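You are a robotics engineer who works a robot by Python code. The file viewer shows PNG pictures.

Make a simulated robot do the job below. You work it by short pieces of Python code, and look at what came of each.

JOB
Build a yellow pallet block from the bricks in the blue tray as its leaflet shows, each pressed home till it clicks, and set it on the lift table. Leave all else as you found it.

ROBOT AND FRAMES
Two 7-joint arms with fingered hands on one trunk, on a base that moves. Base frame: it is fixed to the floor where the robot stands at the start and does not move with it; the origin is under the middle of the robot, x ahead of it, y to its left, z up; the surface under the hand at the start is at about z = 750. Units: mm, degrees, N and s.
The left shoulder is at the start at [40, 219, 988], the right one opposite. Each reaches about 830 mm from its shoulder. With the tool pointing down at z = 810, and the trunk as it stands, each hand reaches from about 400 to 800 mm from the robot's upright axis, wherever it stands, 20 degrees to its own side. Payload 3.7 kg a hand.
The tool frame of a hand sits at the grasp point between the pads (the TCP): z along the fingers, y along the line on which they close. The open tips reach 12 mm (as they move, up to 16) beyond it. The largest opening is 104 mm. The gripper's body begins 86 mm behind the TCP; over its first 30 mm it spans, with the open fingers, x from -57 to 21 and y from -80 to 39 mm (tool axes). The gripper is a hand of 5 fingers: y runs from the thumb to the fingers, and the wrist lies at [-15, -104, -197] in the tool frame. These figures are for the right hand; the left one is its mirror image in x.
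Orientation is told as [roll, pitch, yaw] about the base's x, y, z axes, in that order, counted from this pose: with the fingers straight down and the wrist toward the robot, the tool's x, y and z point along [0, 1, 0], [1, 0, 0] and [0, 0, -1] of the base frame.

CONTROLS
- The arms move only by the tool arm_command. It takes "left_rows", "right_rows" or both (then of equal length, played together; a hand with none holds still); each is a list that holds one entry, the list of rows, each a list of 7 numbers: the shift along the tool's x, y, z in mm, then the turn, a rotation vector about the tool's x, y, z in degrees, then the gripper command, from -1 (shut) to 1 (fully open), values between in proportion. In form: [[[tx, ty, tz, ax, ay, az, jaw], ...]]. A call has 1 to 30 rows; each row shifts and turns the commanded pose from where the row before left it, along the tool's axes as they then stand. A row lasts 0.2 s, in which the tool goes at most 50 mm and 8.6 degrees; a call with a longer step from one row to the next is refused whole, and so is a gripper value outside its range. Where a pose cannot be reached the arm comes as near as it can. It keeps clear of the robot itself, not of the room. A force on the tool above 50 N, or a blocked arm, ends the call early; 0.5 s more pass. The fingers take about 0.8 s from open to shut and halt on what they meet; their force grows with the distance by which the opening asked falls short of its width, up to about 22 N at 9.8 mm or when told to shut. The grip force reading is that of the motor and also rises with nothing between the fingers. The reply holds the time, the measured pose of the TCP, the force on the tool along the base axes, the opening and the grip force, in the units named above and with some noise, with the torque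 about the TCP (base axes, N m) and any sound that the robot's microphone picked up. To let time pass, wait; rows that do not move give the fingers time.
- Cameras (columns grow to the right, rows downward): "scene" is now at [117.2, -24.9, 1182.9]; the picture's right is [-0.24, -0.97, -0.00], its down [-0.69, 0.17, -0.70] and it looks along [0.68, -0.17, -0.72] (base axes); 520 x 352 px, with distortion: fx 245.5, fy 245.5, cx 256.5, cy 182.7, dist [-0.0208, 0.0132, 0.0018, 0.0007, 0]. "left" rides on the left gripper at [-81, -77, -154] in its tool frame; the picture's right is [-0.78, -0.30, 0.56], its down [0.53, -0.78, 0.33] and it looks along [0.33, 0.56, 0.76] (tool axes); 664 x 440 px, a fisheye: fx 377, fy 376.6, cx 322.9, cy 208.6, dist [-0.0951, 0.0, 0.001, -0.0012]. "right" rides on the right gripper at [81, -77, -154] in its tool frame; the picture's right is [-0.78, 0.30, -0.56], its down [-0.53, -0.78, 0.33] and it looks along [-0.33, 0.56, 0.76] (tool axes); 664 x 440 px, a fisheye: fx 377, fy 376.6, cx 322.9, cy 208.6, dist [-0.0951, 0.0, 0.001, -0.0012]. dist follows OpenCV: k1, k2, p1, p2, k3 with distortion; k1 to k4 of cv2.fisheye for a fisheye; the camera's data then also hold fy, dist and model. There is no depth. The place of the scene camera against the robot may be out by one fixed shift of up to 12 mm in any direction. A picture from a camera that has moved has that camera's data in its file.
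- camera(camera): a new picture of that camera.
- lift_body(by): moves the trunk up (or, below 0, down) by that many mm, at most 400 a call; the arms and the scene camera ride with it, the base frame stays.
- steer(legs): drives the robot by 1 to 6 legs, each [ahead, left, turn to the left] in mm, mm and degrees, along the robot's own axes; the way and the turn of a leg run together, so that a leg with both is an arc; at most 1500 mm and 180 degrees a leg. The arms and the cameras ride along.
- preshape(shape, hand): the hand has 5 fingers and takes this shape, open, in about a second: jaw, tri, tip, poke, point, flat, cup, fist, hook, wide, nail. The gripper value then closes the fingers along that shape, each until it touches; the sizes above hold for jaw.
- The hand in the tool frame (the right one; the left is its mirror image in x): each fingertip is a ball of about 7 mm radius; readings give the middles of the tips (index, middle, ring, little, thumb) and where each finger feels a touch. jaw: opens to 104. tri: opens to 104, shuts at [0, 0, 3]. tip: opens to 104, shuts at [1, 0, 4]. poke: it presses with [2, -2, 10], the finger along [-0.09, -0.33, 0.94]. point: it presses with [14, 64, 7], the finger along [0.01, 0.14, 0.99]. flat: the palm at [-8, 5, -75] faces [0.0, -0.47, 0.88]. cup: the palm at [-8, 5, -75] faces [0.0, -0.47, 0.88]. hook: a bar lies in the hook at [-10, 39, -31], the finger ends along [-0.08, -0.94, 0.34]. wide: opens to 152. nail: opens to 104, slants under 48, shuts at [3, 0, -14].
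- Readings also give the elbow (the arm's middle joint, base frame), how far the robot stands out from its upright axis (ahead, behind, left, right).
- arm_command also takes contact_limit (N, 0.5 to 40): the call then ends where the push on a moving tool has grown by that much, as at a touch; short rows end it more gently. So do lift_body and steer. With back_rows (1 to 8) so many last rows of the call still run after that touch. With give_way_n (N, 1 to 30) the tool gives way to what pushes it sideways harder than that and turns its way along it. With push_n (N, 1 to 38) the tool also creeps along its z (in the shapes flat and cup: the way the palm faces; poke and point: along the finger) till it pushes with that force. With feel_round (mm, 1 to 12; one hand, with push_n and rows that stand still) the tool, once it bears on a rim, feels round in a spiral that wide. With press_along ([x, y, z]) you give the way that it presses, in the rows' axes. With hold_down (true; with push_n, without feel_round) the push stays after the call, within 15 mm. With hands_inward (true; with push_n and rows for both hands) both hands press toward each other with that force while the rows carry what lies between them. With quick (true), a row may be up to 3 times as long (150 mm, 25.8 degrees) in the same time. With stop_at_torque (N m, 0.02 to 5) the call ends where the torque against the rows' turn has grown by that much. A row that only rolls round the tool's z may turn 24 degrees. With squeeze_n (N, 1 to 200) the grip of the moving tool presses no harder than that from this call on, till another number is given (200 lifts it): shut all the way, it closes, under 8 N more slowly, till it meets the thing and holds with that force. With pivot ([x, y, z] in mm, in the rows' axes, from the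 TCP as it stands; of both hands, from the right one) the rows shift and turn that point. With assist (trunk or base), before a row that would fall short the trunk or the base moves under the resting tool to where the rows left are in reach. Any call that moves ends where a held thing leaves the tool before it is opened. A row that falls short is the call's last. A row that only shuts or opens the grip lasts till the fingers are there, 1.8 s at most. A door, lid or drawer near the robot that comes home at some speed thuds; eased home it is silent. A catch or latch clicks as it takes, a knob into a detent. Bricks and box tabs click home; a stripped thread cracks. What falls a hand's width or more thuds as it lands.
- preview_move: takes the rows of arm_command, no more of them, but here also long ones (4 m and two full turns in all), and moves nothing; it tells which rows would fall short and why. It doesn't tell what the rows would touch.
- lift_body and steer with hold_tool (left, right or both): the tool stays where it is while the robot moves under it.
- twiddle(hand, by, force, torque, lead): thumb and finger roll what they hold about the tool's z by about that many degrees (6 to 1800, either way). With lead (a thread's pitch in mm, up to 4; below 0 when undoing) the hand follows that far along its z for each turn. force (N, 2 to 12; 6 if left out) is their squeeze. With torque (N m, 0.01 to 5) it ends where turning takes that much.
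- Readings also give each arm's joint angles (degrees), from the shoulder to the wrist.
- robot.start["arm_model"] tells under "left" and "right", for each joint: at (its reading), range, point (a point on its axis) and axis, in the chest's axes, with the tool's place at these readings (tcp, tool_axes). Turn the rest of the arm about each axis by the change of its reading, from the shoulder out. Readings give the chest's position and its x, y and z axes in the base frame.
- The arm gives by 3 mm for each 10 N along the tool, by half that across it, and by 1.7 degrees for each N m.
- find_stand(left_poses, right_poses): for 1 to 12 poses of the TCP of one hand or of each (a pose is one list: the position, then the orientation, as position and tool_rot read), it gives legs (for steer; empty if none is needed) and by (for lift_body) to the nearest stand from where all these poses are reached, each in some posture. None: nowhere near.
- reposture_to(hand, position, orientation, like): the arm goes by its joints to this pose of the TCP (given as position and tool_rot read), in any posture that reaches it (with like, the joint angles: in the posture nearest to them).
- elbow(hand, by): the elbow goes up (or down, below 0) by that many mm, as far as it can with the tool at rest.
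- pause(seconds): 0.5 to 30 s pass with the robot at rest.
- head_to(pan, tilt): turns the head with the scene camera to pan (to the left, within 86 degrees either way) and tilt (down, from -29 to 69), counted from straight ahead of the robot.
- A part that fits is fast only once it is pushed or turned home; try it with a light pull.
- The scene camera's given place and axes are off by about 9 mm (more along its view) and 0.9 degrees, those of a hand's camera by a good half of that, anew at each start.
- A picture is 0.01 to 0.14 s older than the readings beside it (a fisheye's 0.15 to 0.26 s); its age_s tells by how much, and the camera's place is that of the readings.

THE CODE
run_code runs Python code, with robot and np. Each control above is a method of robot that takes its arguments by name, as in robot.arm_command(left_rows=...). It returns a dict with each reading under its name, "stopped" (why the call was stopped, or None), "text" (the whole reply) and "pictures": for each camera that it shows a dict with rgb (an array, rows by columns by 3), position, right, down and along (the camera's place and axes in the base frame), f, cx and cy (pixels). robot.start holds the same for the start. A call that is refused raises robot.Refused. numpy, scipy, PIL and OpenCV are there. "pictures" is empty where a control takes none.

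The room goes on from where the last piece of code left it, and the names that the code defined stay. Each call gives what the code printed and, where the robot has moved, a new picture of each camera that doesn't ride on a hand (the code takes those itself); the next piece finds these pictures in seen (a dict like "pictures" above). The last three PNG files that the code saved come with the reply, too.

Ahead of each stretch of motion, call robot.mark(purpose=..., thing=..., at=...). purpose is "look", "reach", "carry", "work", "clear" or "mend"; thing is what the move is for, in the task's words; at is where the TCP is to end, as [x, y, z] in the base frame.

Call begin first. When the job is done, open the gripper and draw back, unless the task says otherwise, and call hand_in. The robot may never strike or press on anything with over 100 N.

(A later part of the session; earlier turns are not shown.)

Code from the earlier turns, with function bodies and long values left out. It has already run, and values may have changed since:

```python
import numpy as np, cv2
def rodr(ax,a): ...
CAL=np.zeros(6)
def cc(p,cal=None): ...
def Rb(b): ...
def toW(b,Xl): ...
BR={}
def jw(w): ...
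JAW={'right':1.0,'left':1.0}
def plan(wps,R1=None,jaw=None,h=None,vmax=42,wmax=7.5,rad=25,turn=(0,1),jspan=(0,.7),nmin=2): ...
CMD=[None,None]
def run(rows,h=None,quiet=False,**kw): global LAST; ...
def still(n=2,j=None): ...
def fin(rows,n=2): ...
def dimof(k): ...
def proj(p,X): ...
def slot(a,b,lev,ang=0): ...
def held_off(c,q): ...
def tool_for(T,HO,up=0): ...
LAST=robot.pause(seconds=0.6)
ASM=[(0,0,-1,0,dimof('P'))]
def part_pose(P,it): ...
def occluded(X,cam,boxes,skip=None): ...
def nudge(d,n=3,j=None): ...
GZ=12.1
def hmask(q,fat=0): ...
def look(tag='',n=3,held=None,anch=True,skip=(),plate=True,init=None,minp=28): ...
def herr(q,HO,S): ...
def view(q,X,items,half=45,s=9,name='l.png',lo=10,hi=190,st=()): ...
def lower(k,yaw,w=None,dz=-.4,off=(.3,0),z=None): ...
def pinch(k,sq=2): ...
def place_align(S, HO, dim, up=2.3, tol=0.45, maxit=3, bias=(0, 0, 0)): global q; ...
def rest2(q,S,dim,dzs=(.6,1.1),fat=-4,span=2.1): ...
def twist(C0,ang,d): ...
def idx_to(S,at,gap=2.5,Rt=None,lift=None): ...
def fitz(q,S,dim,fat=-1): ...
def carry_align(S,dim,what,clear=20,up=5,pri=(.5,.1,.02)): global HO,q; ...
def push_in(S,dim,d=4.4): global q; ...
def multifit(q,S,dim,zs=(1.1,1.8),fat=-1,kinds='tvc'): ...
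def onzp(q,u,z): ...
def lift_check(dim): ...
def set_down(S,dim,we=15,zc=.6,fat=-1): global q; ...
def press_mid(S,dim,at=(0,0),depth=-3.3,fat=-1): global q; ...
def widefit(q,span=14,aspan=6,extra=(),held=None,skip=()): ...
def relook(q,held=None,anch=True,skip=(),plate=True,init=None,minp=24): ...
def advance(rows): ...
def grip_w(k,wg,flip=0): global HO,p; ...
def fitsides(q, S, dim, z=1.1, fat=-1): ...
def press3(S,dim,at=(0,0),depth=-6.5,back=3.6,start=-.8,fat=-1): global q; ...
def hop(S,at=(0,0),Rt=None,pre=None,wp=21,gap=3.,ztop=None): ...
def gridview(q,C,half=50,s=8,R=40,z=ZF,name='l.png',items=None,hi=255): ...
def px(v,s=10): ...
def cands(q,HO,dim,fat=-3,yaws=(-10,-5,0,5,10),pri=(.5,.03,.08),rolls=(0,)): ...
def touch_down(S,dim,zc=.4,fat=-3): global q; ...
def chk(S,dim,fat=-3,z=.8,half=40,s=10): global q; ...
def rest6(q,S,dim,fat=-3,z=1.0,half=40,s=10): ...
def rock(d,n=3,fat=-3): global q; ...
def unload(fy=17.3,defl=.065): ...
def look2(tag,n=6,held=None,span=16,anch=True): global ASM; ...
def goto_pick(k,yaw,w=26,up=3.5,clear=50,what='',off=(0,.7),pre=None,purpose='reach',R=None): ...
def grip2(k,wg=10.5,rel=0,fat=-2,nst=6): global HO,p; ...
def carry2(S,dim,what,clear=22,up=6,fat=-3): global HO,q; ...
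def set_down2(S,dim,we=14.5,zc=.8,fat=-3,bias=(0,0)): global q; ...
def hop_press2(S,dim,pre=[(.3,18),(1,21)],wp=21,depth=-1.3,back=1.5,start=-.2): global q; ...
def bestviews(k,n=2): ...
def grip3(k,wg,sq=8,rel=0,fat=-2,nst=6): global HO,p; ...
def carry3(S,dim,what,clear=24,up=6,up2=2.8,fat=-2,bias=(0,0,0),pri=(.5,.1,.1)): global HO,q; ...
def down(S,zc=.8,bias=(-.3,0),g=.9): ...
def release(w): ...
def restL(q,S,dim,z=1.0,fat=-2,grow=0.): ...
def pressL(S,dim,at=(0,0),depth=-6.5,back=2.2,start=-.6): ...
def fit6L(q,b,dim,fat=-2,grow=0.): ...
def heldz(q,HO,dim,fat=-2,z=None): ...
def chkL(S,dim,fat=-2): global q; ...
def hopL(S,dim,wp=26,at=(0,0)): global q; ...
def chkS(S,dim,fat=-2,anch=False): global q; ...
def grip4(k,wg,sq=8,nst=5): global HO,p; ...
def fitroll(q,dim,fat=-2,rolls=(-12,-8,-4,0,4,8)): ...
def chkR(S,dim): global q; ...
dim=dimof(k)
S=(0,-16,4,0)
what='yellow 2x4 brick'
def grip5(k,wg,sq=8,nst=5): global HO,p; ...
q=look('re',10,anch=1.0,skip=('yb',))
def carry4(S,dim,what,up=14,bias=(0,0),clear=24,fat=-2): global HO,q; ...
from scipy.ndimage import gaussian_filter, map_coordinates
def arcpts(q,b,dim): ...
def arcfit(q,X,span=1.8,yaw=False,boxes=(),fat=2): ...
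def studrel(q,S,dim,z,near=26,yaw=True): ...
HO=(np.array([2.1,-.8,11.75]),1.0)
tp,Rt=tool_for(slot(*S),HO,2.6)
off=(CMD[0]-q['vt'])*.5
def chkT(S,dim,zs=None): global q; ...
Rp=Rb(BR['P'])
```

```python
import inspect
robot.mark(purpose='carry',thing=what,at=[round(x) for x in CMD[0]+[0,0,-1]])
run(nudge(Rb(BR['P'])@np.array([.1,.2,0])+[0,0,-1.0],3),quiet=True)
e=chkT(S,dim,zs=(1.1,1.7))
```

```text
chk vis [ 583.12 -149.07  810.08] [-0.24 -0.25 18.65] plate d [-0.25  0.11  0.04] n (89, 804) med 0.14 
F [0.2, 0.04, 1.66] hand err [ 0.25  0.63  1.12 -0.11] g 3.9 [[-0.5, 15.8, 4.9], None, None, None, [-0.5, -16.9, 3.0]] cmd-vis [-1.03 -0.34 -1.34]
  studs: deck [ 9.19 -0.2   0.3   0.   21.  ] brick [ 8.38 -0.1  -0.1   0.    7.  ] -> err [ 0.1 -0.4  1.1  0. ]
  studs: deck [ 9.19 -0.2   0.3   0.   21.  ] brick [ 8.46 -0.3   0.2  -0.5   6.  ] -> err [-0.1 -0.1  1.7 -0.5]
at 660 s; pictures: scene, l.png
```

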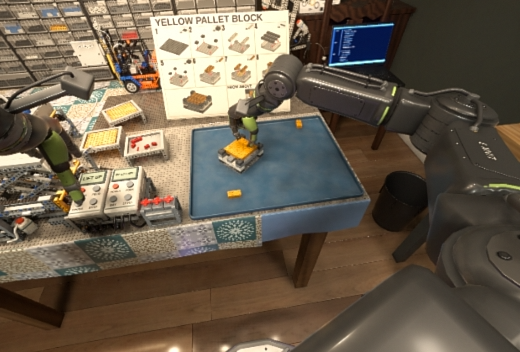

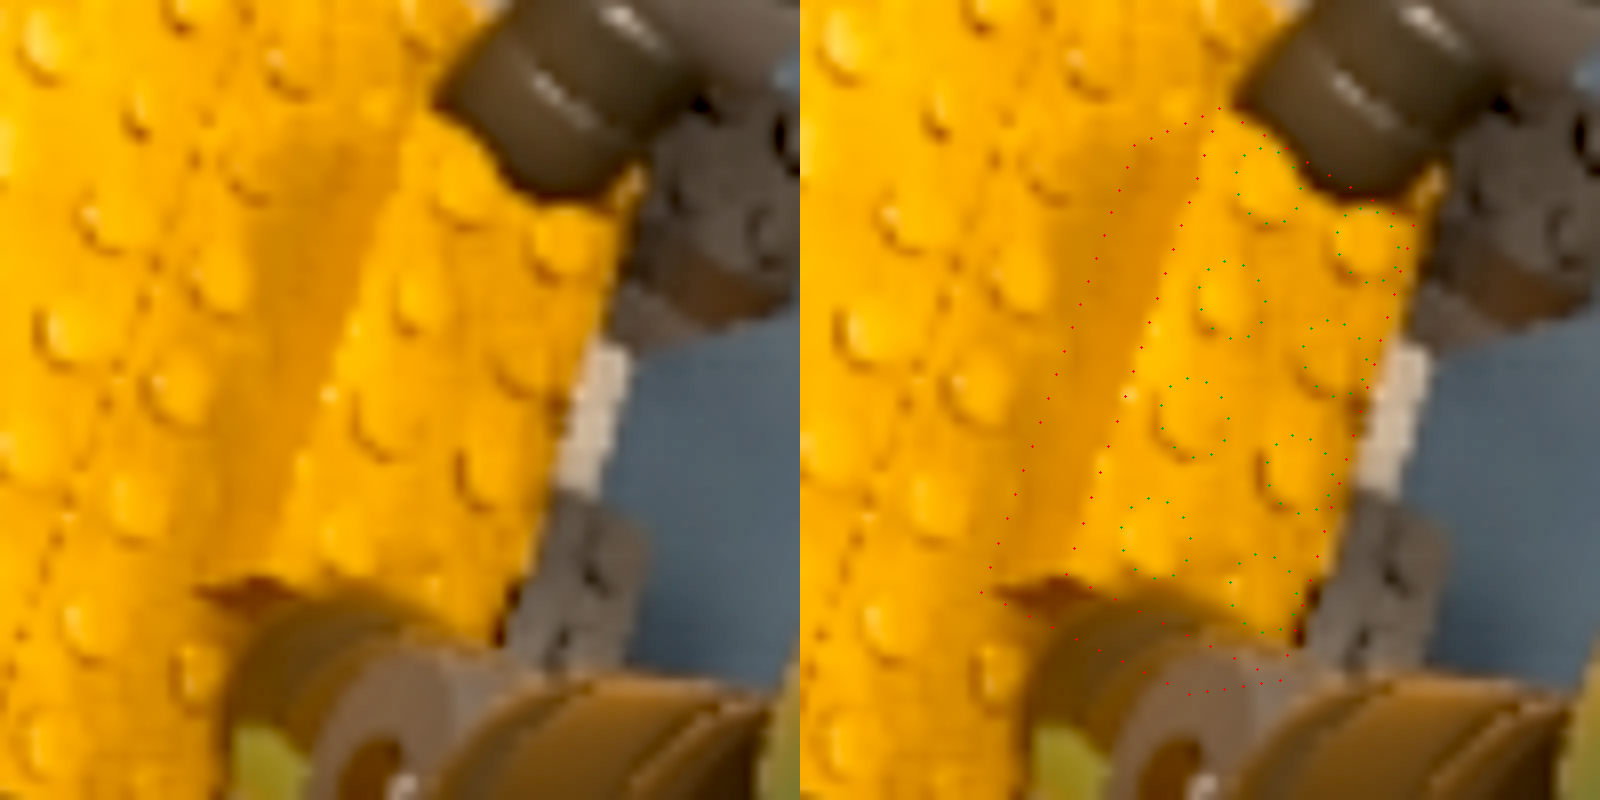

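```python
robot.mark(purpose='clear',thing=what,at=[round(x) for x in CMD[0]])
ok=release(42); print(ok)
if ok:
    e=hopL(S,dim); studrel(q,S,dim,1.7)
```

```text
released [ 1.4 21.6  2.4] [  0.2 -22.2   2. ] [[1.3, 15.7, 3.2], None, None, None, [0.5, -16.4, 2.5]]
False
at 662 s; pictures: scene
```

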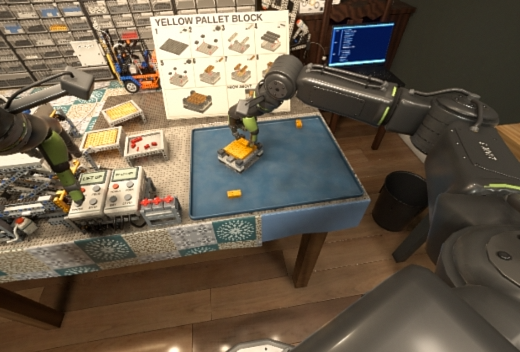

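```python
print(LAST['text']); print(JAW, jw(25.5), jw(42))
```

```text
time_s: 661.9
left_position: [514.8, 208.7, 933.7]
left_tool_rot: [0.1, 0.3, -0.1]
left_contact_force: [0.2, 0.5, -0.6]
left_mean force: [0.13, 0.03, -0.15]
left_ft_torque: [0.04, 0.01, 0.02]
left_gripper_width: 103.6
left_gripper_force: 0.0
left_shape: jaw
left_fingertips: [[-6.3, 58.4, 2.7], [11.0, 58.3, 3.4], [28.0, 59.5, 0.6], [43.1, 56.8, -19.5], [-0.2, -59.4, 1.5]]
left_joint angles: [70.4, 20.6, -47.4, 110.3, 41.6, -114.8, 57.7]
left_elbow: [351.6, 446.3, 946.9]
right_position: [581.1, -145.0, 808.0]
right_tool_rot: [-0.1, -0.1, 18.8]
right_contact_force: [-0.4, -0.6, 0.9]
right_mean force: [-0.05, -0.22, 1.38]
right_ft_torque: [-0.01, 0.0, -0.01]
right_gripper_width: 36.0
right_gripper_force: 0.0
right_shape: tip
right_fingertips: [[1.4, 21.6, 2.4], [-9.0, -3.6, -50.4], [-25.3, -6.6, -59.3], [-36.4, -7.4, -65.1], [0.2, -22.2, 2.0]]
right_touch: [[1.3, 15.7, 3.2], -, -, -, [0.5, -16.4, 2.5]]
right_joint angles: [70.8, 57.7, -69.6, 95.8, 68.4, -59.6, 19.6]
right_elbow: [235.4, -345.6, 984.9]
right joints allow a turn about the tool's z of: [170.0, -110.0]
trunk travel left (down, up): [-278.0, 194.0]
robot x, y, heading: [19.6, 133.8, -0.1]
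stands out: [609.0, 408.0, 388.0, 551.0]
chest position: [22.5, 130.9, 1038.9]
chest axes: [[1.0, -0.0019, -0.0019], [0.0019, 1.0, 0.0011], [0.0019, -0.0011, 1.0]]
head pan, tilt: [-30.0, 48.1]
{'right': -0.1923076923076923, 'left': 1.0} -0.5096153846153846 -0.1923076923076923
at 662 s; pictures: none, as the robot has not moved
```

```python
r=robot.camera(camera='right'); print({k:v for k,v in r.items() if k.startswith('right')})
q=look('rel',8,anch=False); studrel(q,S,dim,1.7); T=slot(*S)+[0,0,1.7,0]; view(q,T,[(T,dim)],70,5.7,lo=30,hi=255,st=[(T,dim)])
```

```text
{}
rel vis [ 582.64 -149.95  809.85] [-0.02 -0.02 18.58] plate d [0.62 0.76 0.  ] n (92, 798) med 0.16 
  studs: deck [ 8.64 -0.1  -0.2   0.   22.  ] brick [ 8.65 -0.2  -0.2   0.5   6.  ] -> err [-0.1  0.   1.7  0.5]
at 662 s; pictures: l.png
```

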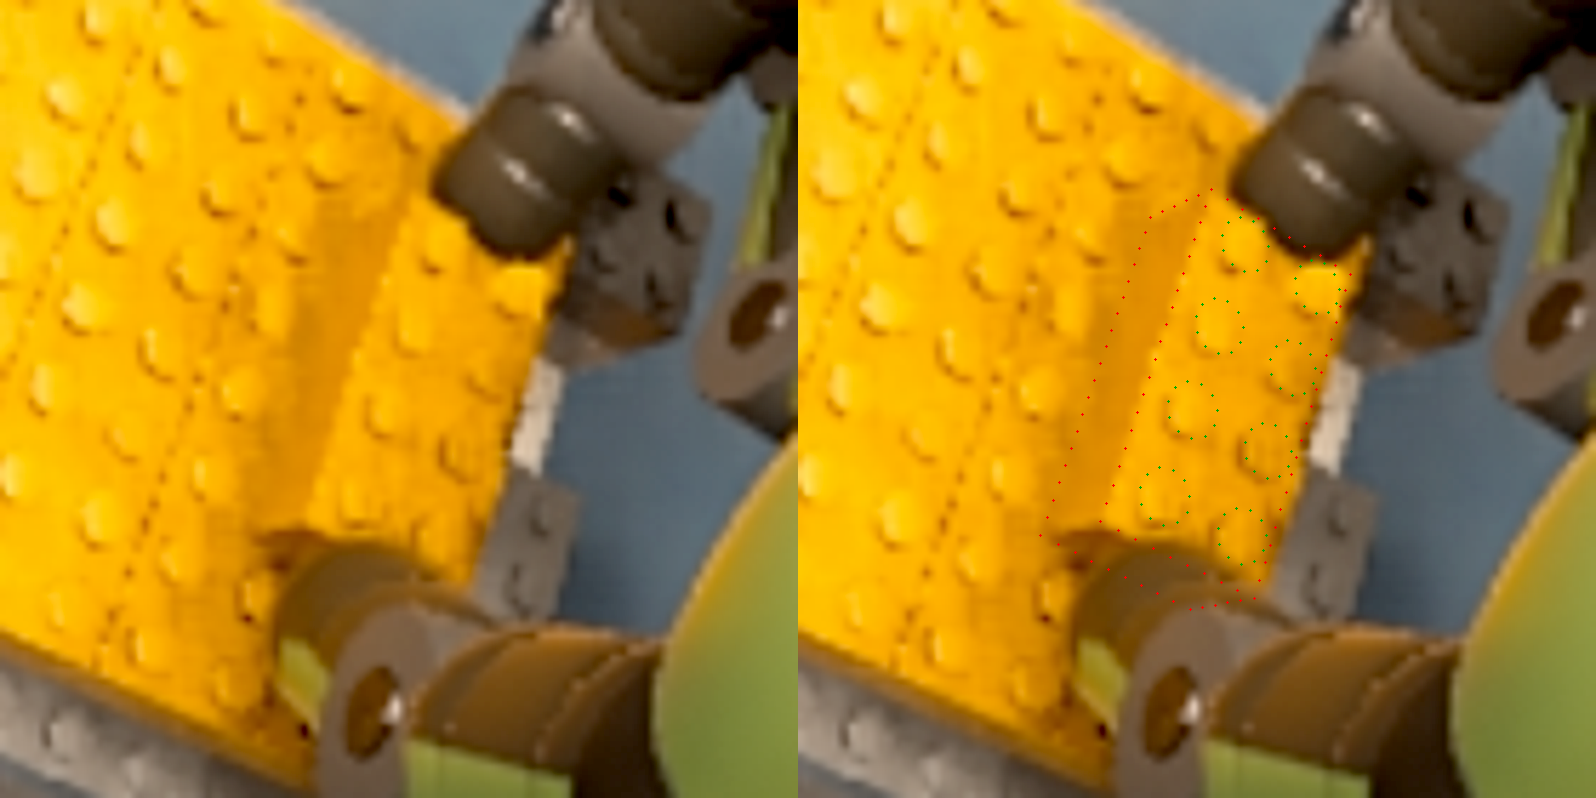

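```python
run(still(3,jw(50)),quiet=True); ft=np.array(LAST['right_fingertips']); print(ft[0],ft[4],LAST.get('right_touch'),LAST['right_gripper_width'],LAST['right_mean force'])
```

```text
[ 0.5 32.1  3.9] [  0.  -33.5   2.5] None 50.3 [-0.07, 0.0, 0.35]
at 663 s; pictures: scene
```

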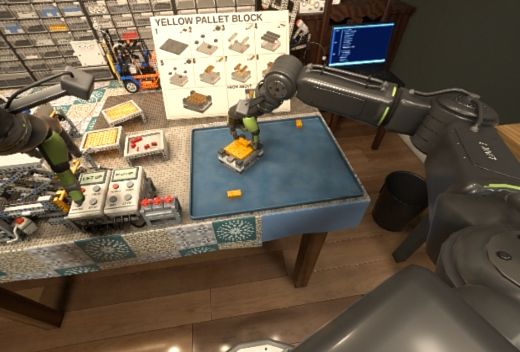

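```python
e=hopL(S,dim); studrel(q,S,dim,1.7)
```

```text
t 665.1 p [566.6, -151.3, 822.4] [-0.1, -0.1, 18.8] F [0.1, -0.1, -0.1] T [0.0, 0.0, -0.01] w 23.4 g 0.1 idx [0.4, 18.7, 4.0] th [0.3, -20.9, 2.8]   {'mean force': [-0.02, -0.07, -0.23]}
hop vis [ 567.2  -156.54  824.89] [ 0.11  0.11 18.62] plate d [-0.92 -0.48 -0.82] n (103, 797) med 0.17   vis-cmd [ 2.02 -0.72  1.19] [ 0.07  0.14 -0.05]
  multi [-0.04 -0.11  1.7  -0.09] 0.19 52
idx [ 1.65 -1.33  6.06] [ 0.4 18.7  4. ]
  studs: deck [ 9.13  0.1  -0.2   0.   24.  ] brick [ 8.69  0.   -0.3   0.    7.  ] -> err [-0.1 -0.1  1.7  0. ]
at 665 s; pictures: scene, l.png
```

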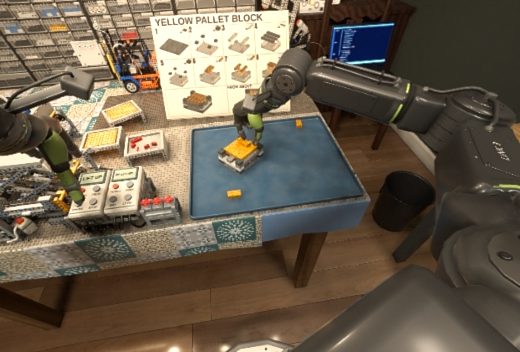

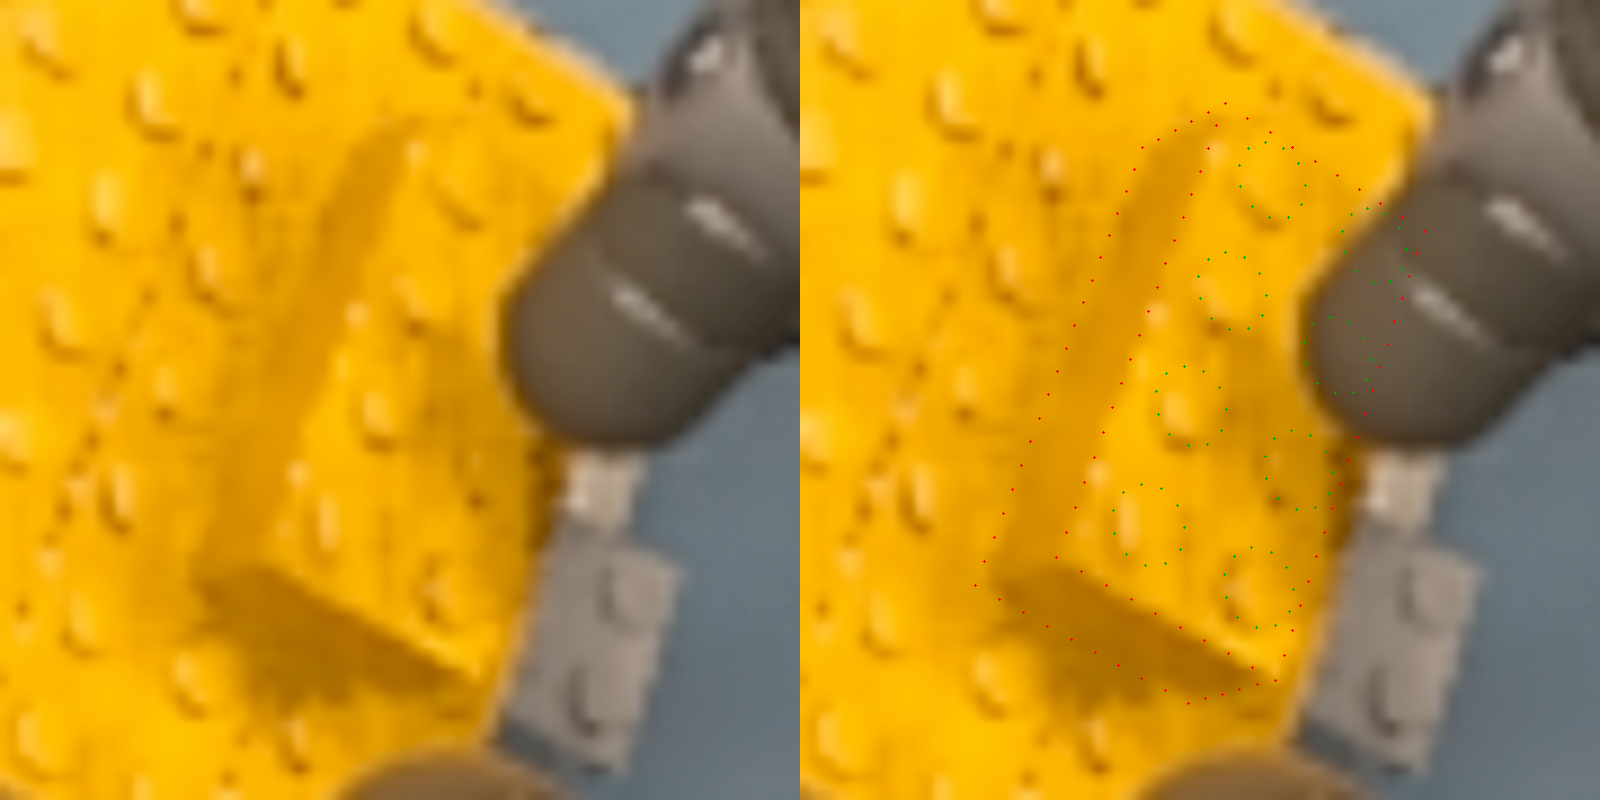

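```python
ok=pressL(S,dim,at=(0,-.6)); print(ok)
```

```text
t 667.6 p [562.8, -151.5, 817.0] [-0.3, -2.3, 18.8] F [-2.1, -2.9, 24.8] T [0.19, -0.45, -0.05] w 23.4 g 0.1 idx [1.2, 18.3, 3.9] th [0.3, -20.9, 2.8]   {'mean force': [-1.01, -1.74, 24.62], 'touch': [[2.8, 19.5, 11.6], None, None, None, None]}
click False
pressed vis [ 564.66 -157.25  818.73] [-0.   -2.04 18.51] plate d [ 0.11 -0.02  0.06] n (102, 789) med 0.19 
  fitz z 0.98 tilt [-0.82  1.23] e 0.27 50
  contact [ 1.1  -0.84  1.03]
False
at 668 s; pictures: scene, l.png
```

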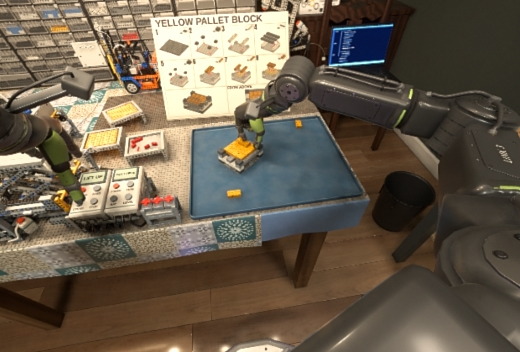

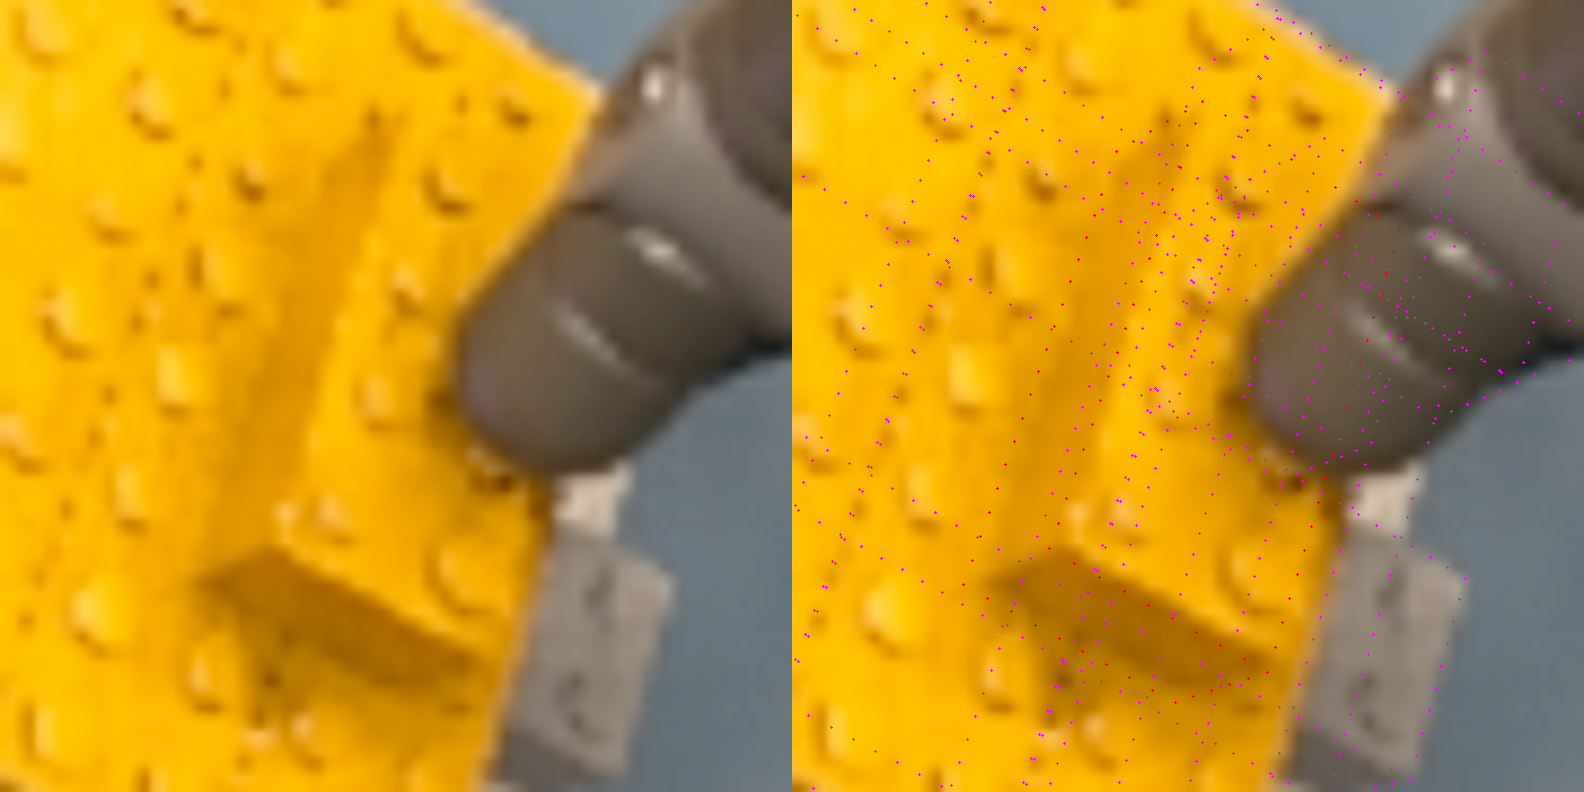

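```python
ok=rock((-1.5,-1.8,-2.0),fat=-2)
```

```text
t 668.7 p [562.5, -153.0, 815.7] [-0.1, -2.5, 18.9] F [-2.6, -1.3, 24.9] T [0.23, -0.49, 0.02] w 27.2 g 0.1 idx [0.2, 20.0, 3.6] th [0.3, -20.9, 2.8]   {'mean force': [-2.41, -1.12, 24.93], 'touch': [[3.9, 21.3, 10.3], None, None, None, None]}
click False
pressed vis [ 563.09 -157.21  817.72] [-0.07 -2.31 18.59] plate d [-0.22  0.32 -0.02] n (101, 786) med 0.17 
  fitz z 1.10 tilt [-0.31  0.92] e 0.17 53
  contact [1.53 0.44 1.49]
at 669 s; pictures: scene, l.png
```

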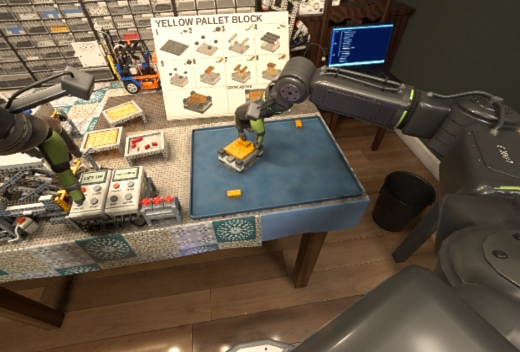

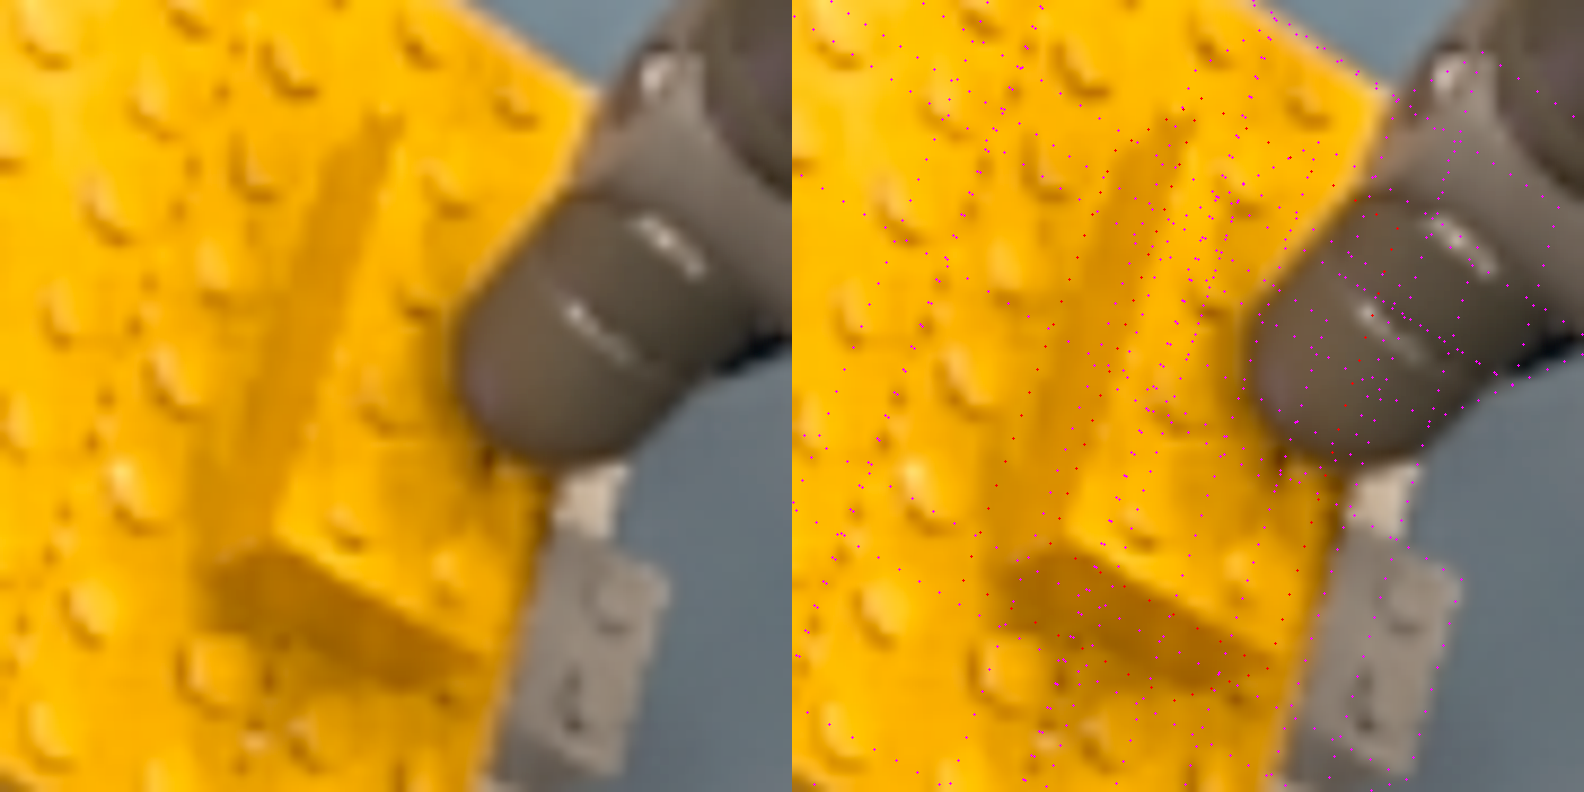

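```python
ok=rock((0,-.5,-2.5),fat=-2)
```

```text
t 670.2 p [563.0, -153.0, 815.7] [-0.2, -2.9, 19.0] F [-3.9, -1.5, 29.6] T [0.27, -0.56, 0.0] w 25.0 g 0.0 idx [0.2, 19.8, 4.4] th [0.3, -20.9, 2.8]   {'mean force': [-3.58, -1.4, 30.24], 'touch': [[2.6, 21.6, 11.6], None, None, None, None]}
click False
pressed vis [ 563.68 -156.92  817.67] [-0.13 -2.72 18.67] plate d [ 0.13 -0.13  0.07] n (104, 812) med 0.17 
  fitz z 0.34 tilt [-0.81  1.4 ] e 0.21 59
  contact [ 2.49 -0.6   0.3 ]
at 670 s; pictures: scene, l.png
```

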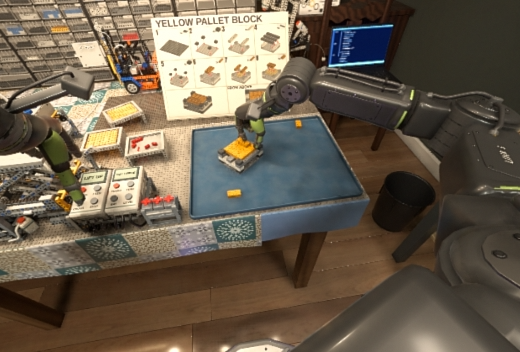

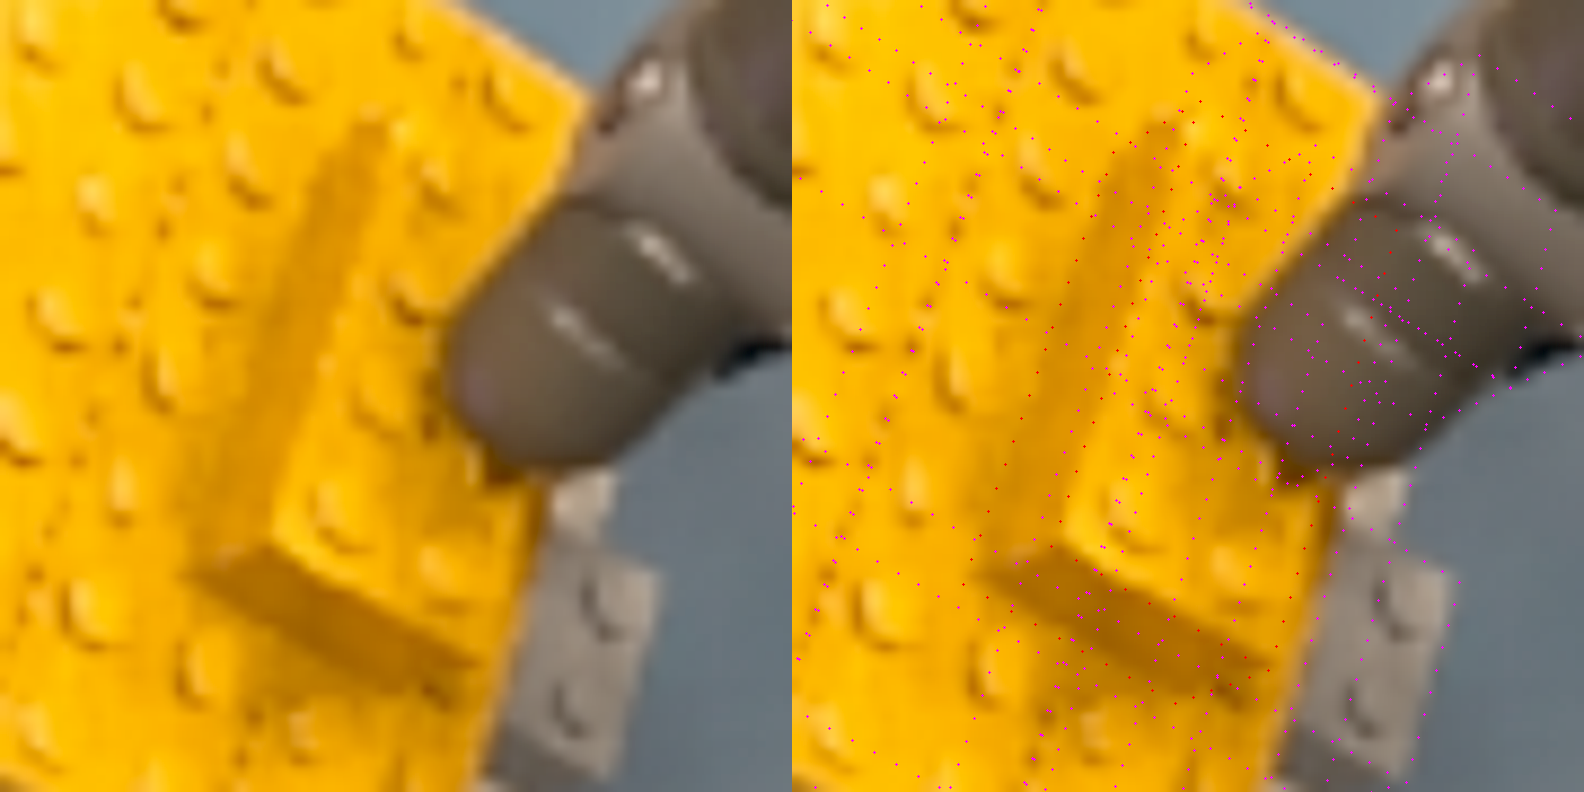

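```python
ok=rock((-3,-1.2,-1.8),fat=-2)
```

```text
t 671.7 p [559.2, -152.7, 817.1] [-0.1, -3.3, 19.1] F [-4.0, 0.4, 31.5] T [0.33, -0.65, 0.05] w 23.5 g 0.0 idx [0.1, 21.9, 5.4] th [0.3, -20.9, 2.8]  ['heard: click'] {'mean force': [-3.92, 1.18, 31.64], 'touch': [[2.4, 24.0, 12.7], None, None, None, None]}
click True
pressed vis [ 560.78 -158.64  818.04] [ 0.14 -2.72 18.84] plate d [ 0.31 -0.1   0.01] n (103, 776) med 0.18 
  fitz z 0.37 tilt [ 0.61 -0.3 ] e 0.19 58
  contact [ 1.38 -1.17 -0.3 ]
at 672 s; pictures: scene, l.png
```

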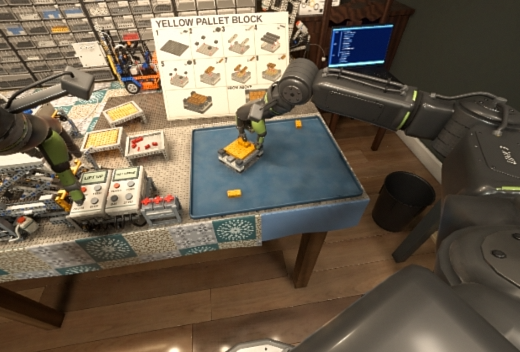

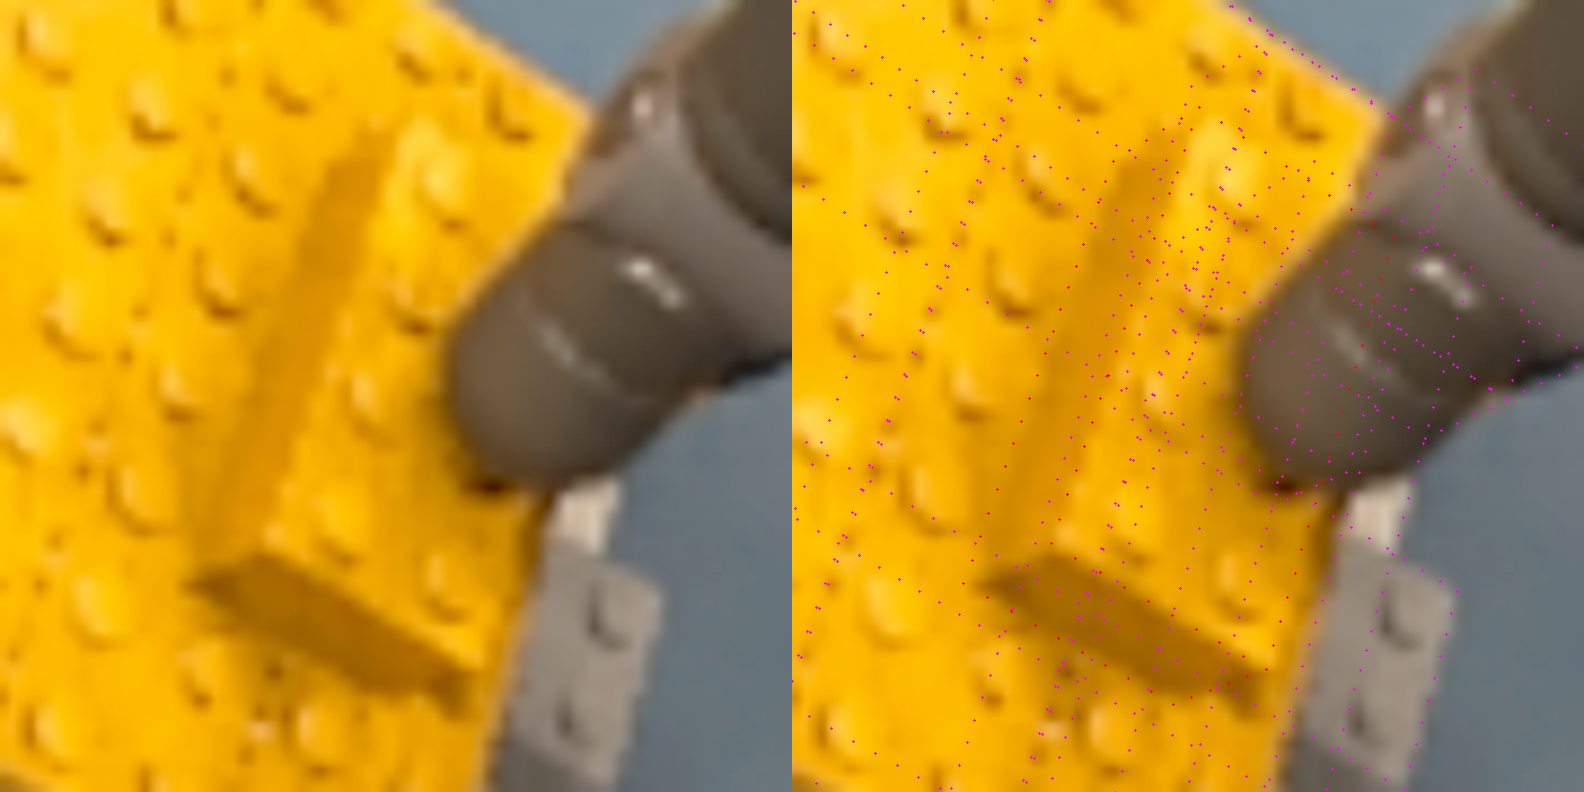

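```python
ASM.append((0,-16,4,0,dim))
k='ya'; dim=dimof(k); S=(0,0,4,0); what='yellow 2x4 brick'; print(dim,BR[k],GZ)
pre=unload(fy=21.9,defl=.06)
q=goto_pick(k,67,w=43,up=5,clear=56,what=what,off=(1.4,.7),pre=pre)
print(BR[k],BR['P'],q['vt'],CMD[0],q['ft'][[0,4]])
view(q,BR[k],[(BR[k],dim)],55,7.2,hi=255,st=[(BR[k],dim)])
```

```text
(31.8, 15.8, 9.6) [469.72557417 -55.22664291 755.6         67.08797505] 12.1
unload [  3.2   1.7 -25. ]
 [-0.01, -0.42, -0.06]
[wide d [ 0.3 -0.6  0.3] score 6.4] at ya vis [472.14 -54.27 772.64] [-0.11 -0.15 67.01] P [ 577.  -132.9  755.6   19.6] (44, 199) med 0.12   vis-cmd [ 0.85  1.62 -0.06] [ 0.09 -0.16  0.01]
ya at [469.75 -55.22 755.6   67.81] moved [0.02 0.01 0.72] score 12.7 err 0.11 n 69
[469.74657515 -55.21590934 755.6         67.81109656] [ 576.96072998 -132.86333832  755.6          19.59477914] [472.13760802 -54.27035783 772.641282  ] [471.79799431 -54.9187427  772.66569068] [[  0.3  28.    4.6]
 [  0.2 -29.8   3.1]]
at 676 s; pictures: scene, l.png
```

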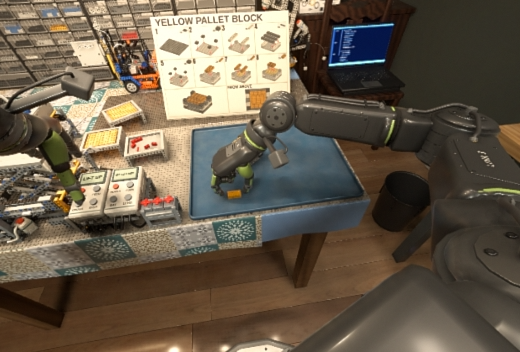

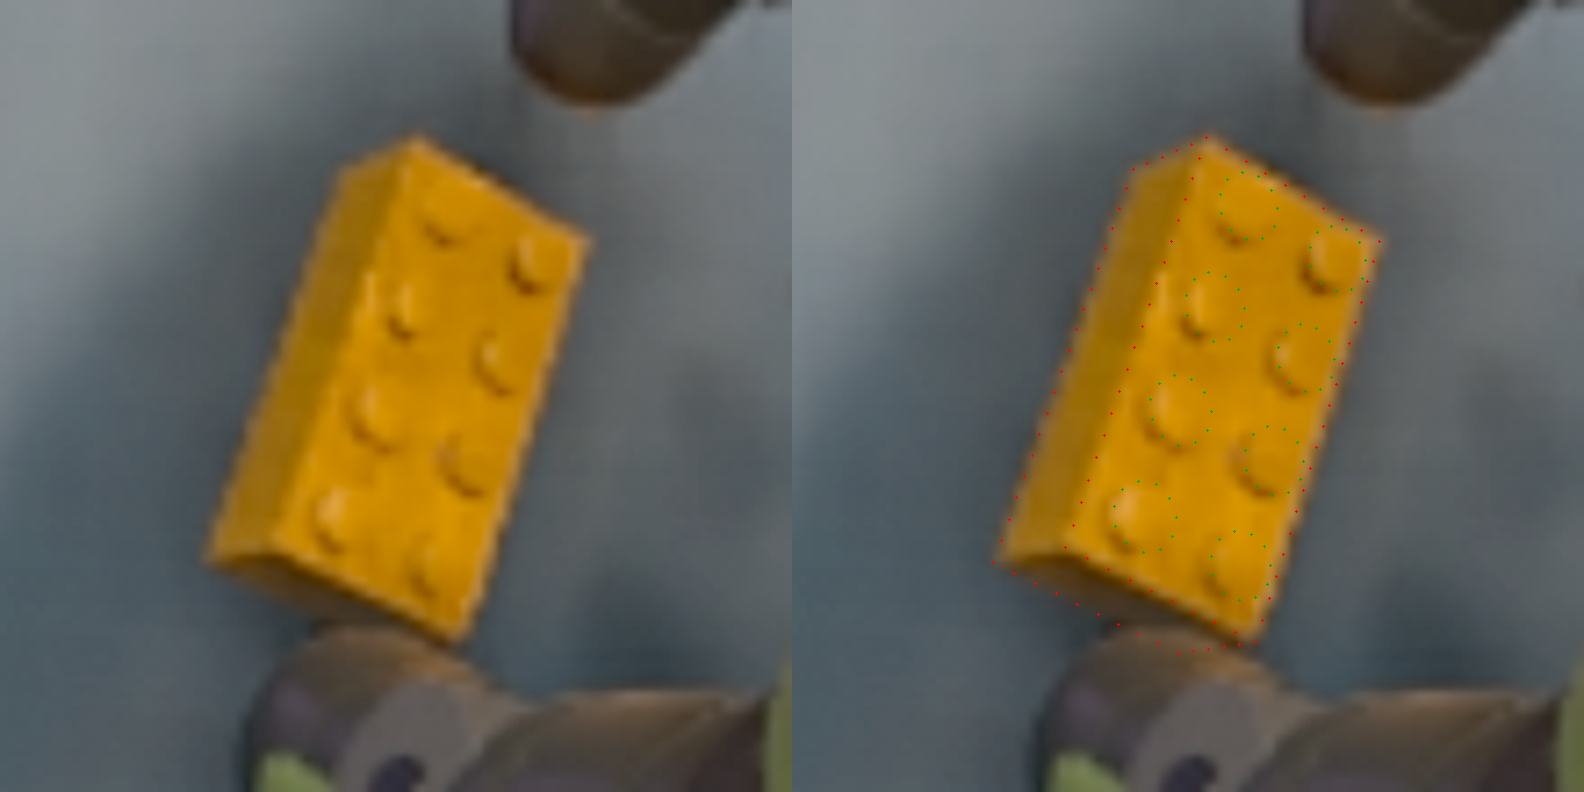

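```python
lower(k,67.5,dz=-1.6,off=(1.7,0)); print(LAST['right_mean force'],LAST.get('right_touch'),LAST['right_position'])
q=look('low',8,anch=False); print('brick in tool',held_off(BR[k],q))
```

```text
[0.22, -0.11, 0.39] [[2.6, 30.9, 11.8], None, None, None, None] [469.6, -52.2, 766.0]
low vis [472.22 -55.21 767.34] [ 0.03 -0.1  67.6 ] plate d [-0.06  0.22 -0.  ] n (47, 172) med 0.10 
brick in tool (array([ 2.27431542, -0.9683541 , 11.74242293]), np.float64(0.2117265477638739))
at 678 s; pictures: scene
```

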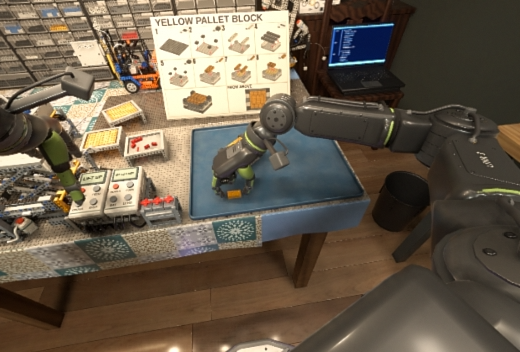

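```python
run(nudge(CMD[1]@np.array([.4,-.3,.9]),1),quiet=True); print(LAST['right_mean force'],LAST['right_contact_force'],LAST.get('right_touch'))
c,e,n=grip5(k,25.5)
```

```text
Traceback (most recent call last):
  File "code328", line 1, in <module>
    run(nudge(CMD[1]@np.array([.4,-.3,.9]),1),quiet=True); print(LAST['right_mean force'],LAST['right_contact_force'],LAST.get('right_touch'))
                                                                 ~~~~^^^^^^^^^^^^^^^^^^^^
KeyError: 'right_mean force'
at 678 s; pictures: scene
```

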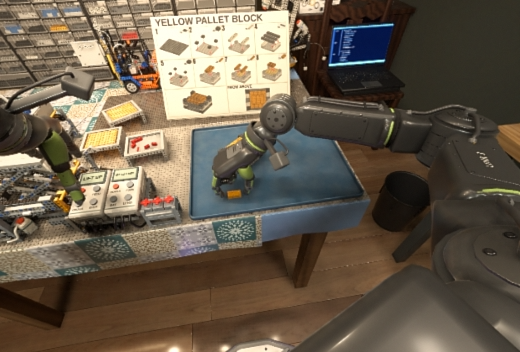

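```python
print(LAST['right_contact_force'],LAST.get('right_touch'))
c,e,n=grip5(k,25.5)
```

```text
[-0.6, 0.3, 2.6] [[2.8, 31.1, 12.2], None, None, None, [3.5, -33.5, 11.4]]
t 679.6 p [469.3, -53.2, 765.8] [0.1, 0.0, 67.6] F [-0.5, -1.4, 3.1] T [-0.05, 0.01, 0.04] w 29.8 g 8.0 idx [-0.3, 19.6, 2.4] th [0.7, -23.7, 3.2]   {'mean force': [-0.62, -1.01, 2.75], 'touch': [[-0.2, 15.0, 3.3], None, None, None, [0.8, -20.2, 4.7]]}
grip (by command) [ 3.13 -3.17  9.6 ] 1.2 0.25 49
grip 6 [ 2.26 -2.31 10.85] 0.5 [-1.4  1.1] 0.15 53
at 680 s; pictures: scene, r.png
```

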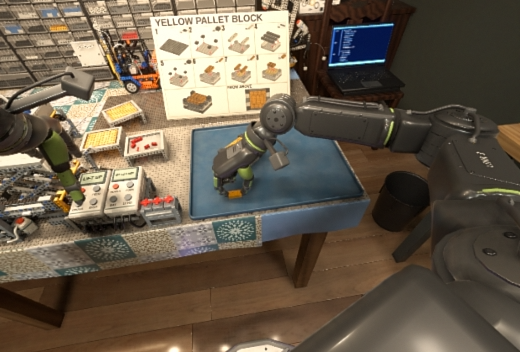

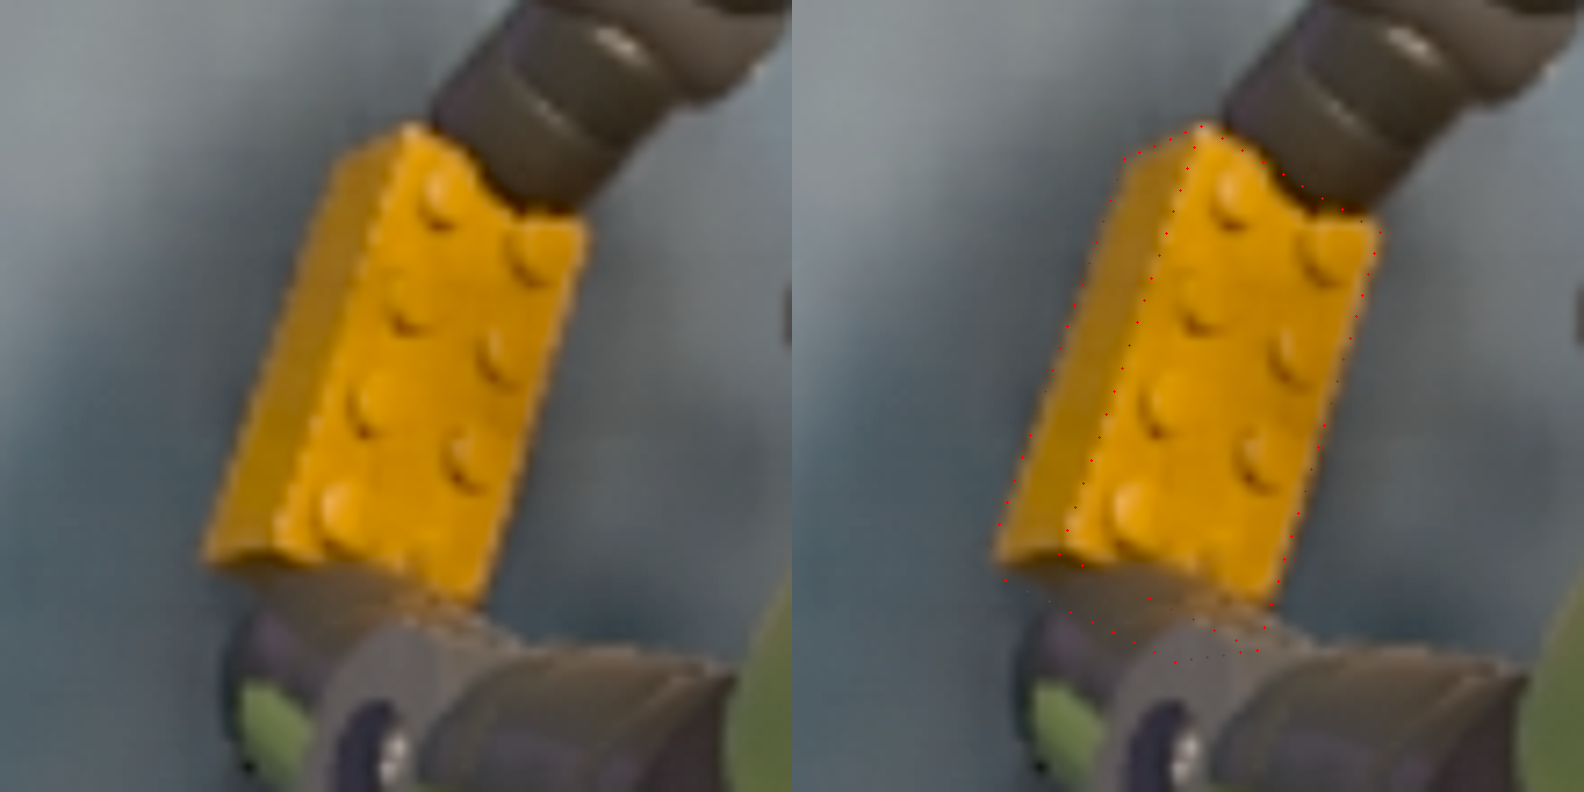

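```python
HO=(np.array([2.2,-2.2,11.2]),.6)
robot.mark(purpose='carry',thing=what,at=[round(x) for x in tool_for(slot(*S),HO,0)[0]])
run([nudge([0,0,2],0)[0],nudge([0,0,3],0)[0],nudge([0,0,4],0)[0]]+still(1),quiet=True)
t=LAST.get('right_touch'); print('lift g',LAST['right_gripper_force'],'w',LAST['right_gripper_width'],t,LAST['stopped'])
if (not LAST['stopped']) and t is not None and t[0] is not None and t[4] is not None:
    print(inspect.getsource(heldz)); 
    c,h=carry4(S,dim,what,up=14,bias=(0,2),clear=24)
```

```text
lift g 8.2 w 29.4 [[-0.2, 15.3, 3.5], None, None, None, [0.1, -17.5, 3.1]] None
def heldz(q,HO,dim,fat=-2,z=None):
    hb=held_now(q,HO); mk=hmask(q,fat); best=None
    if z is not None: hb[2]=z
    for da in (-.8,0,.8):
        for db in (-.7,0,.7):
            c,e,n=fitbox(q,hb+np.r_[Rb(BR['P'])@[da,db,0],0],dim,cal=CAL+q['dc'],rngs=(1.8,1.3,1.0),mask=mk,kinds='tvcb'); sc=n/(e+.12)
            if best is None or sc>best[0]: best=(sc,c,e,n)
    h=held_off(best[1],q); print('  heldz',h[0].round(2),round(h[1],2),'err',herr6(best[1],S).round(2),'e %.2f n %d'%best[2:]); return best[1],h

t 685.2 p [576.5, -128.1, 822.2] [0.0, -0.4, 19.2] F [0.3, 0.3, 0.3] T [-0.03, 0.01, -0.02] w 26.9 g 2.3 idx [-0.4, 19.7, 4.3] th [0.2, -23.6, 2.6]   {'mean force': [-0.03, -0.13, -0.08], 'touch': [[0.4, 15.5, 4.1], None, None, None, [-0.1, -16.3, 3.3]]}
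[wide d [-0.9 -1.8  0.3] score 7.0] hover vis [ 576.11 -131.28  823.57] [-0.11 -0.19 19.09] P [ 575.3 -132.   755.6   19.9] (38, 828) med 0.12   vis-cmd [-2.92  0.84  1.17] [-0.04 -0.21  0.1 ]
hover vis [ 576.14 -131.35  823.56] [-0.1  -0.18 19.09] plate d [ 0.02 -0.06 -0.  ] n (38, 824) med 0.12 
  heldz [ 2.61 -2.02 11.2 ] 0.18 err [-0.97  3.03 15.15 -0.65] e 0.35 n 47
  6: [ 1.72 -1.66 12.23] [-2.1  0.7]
at 685 s; pictures: scene, l.png
```

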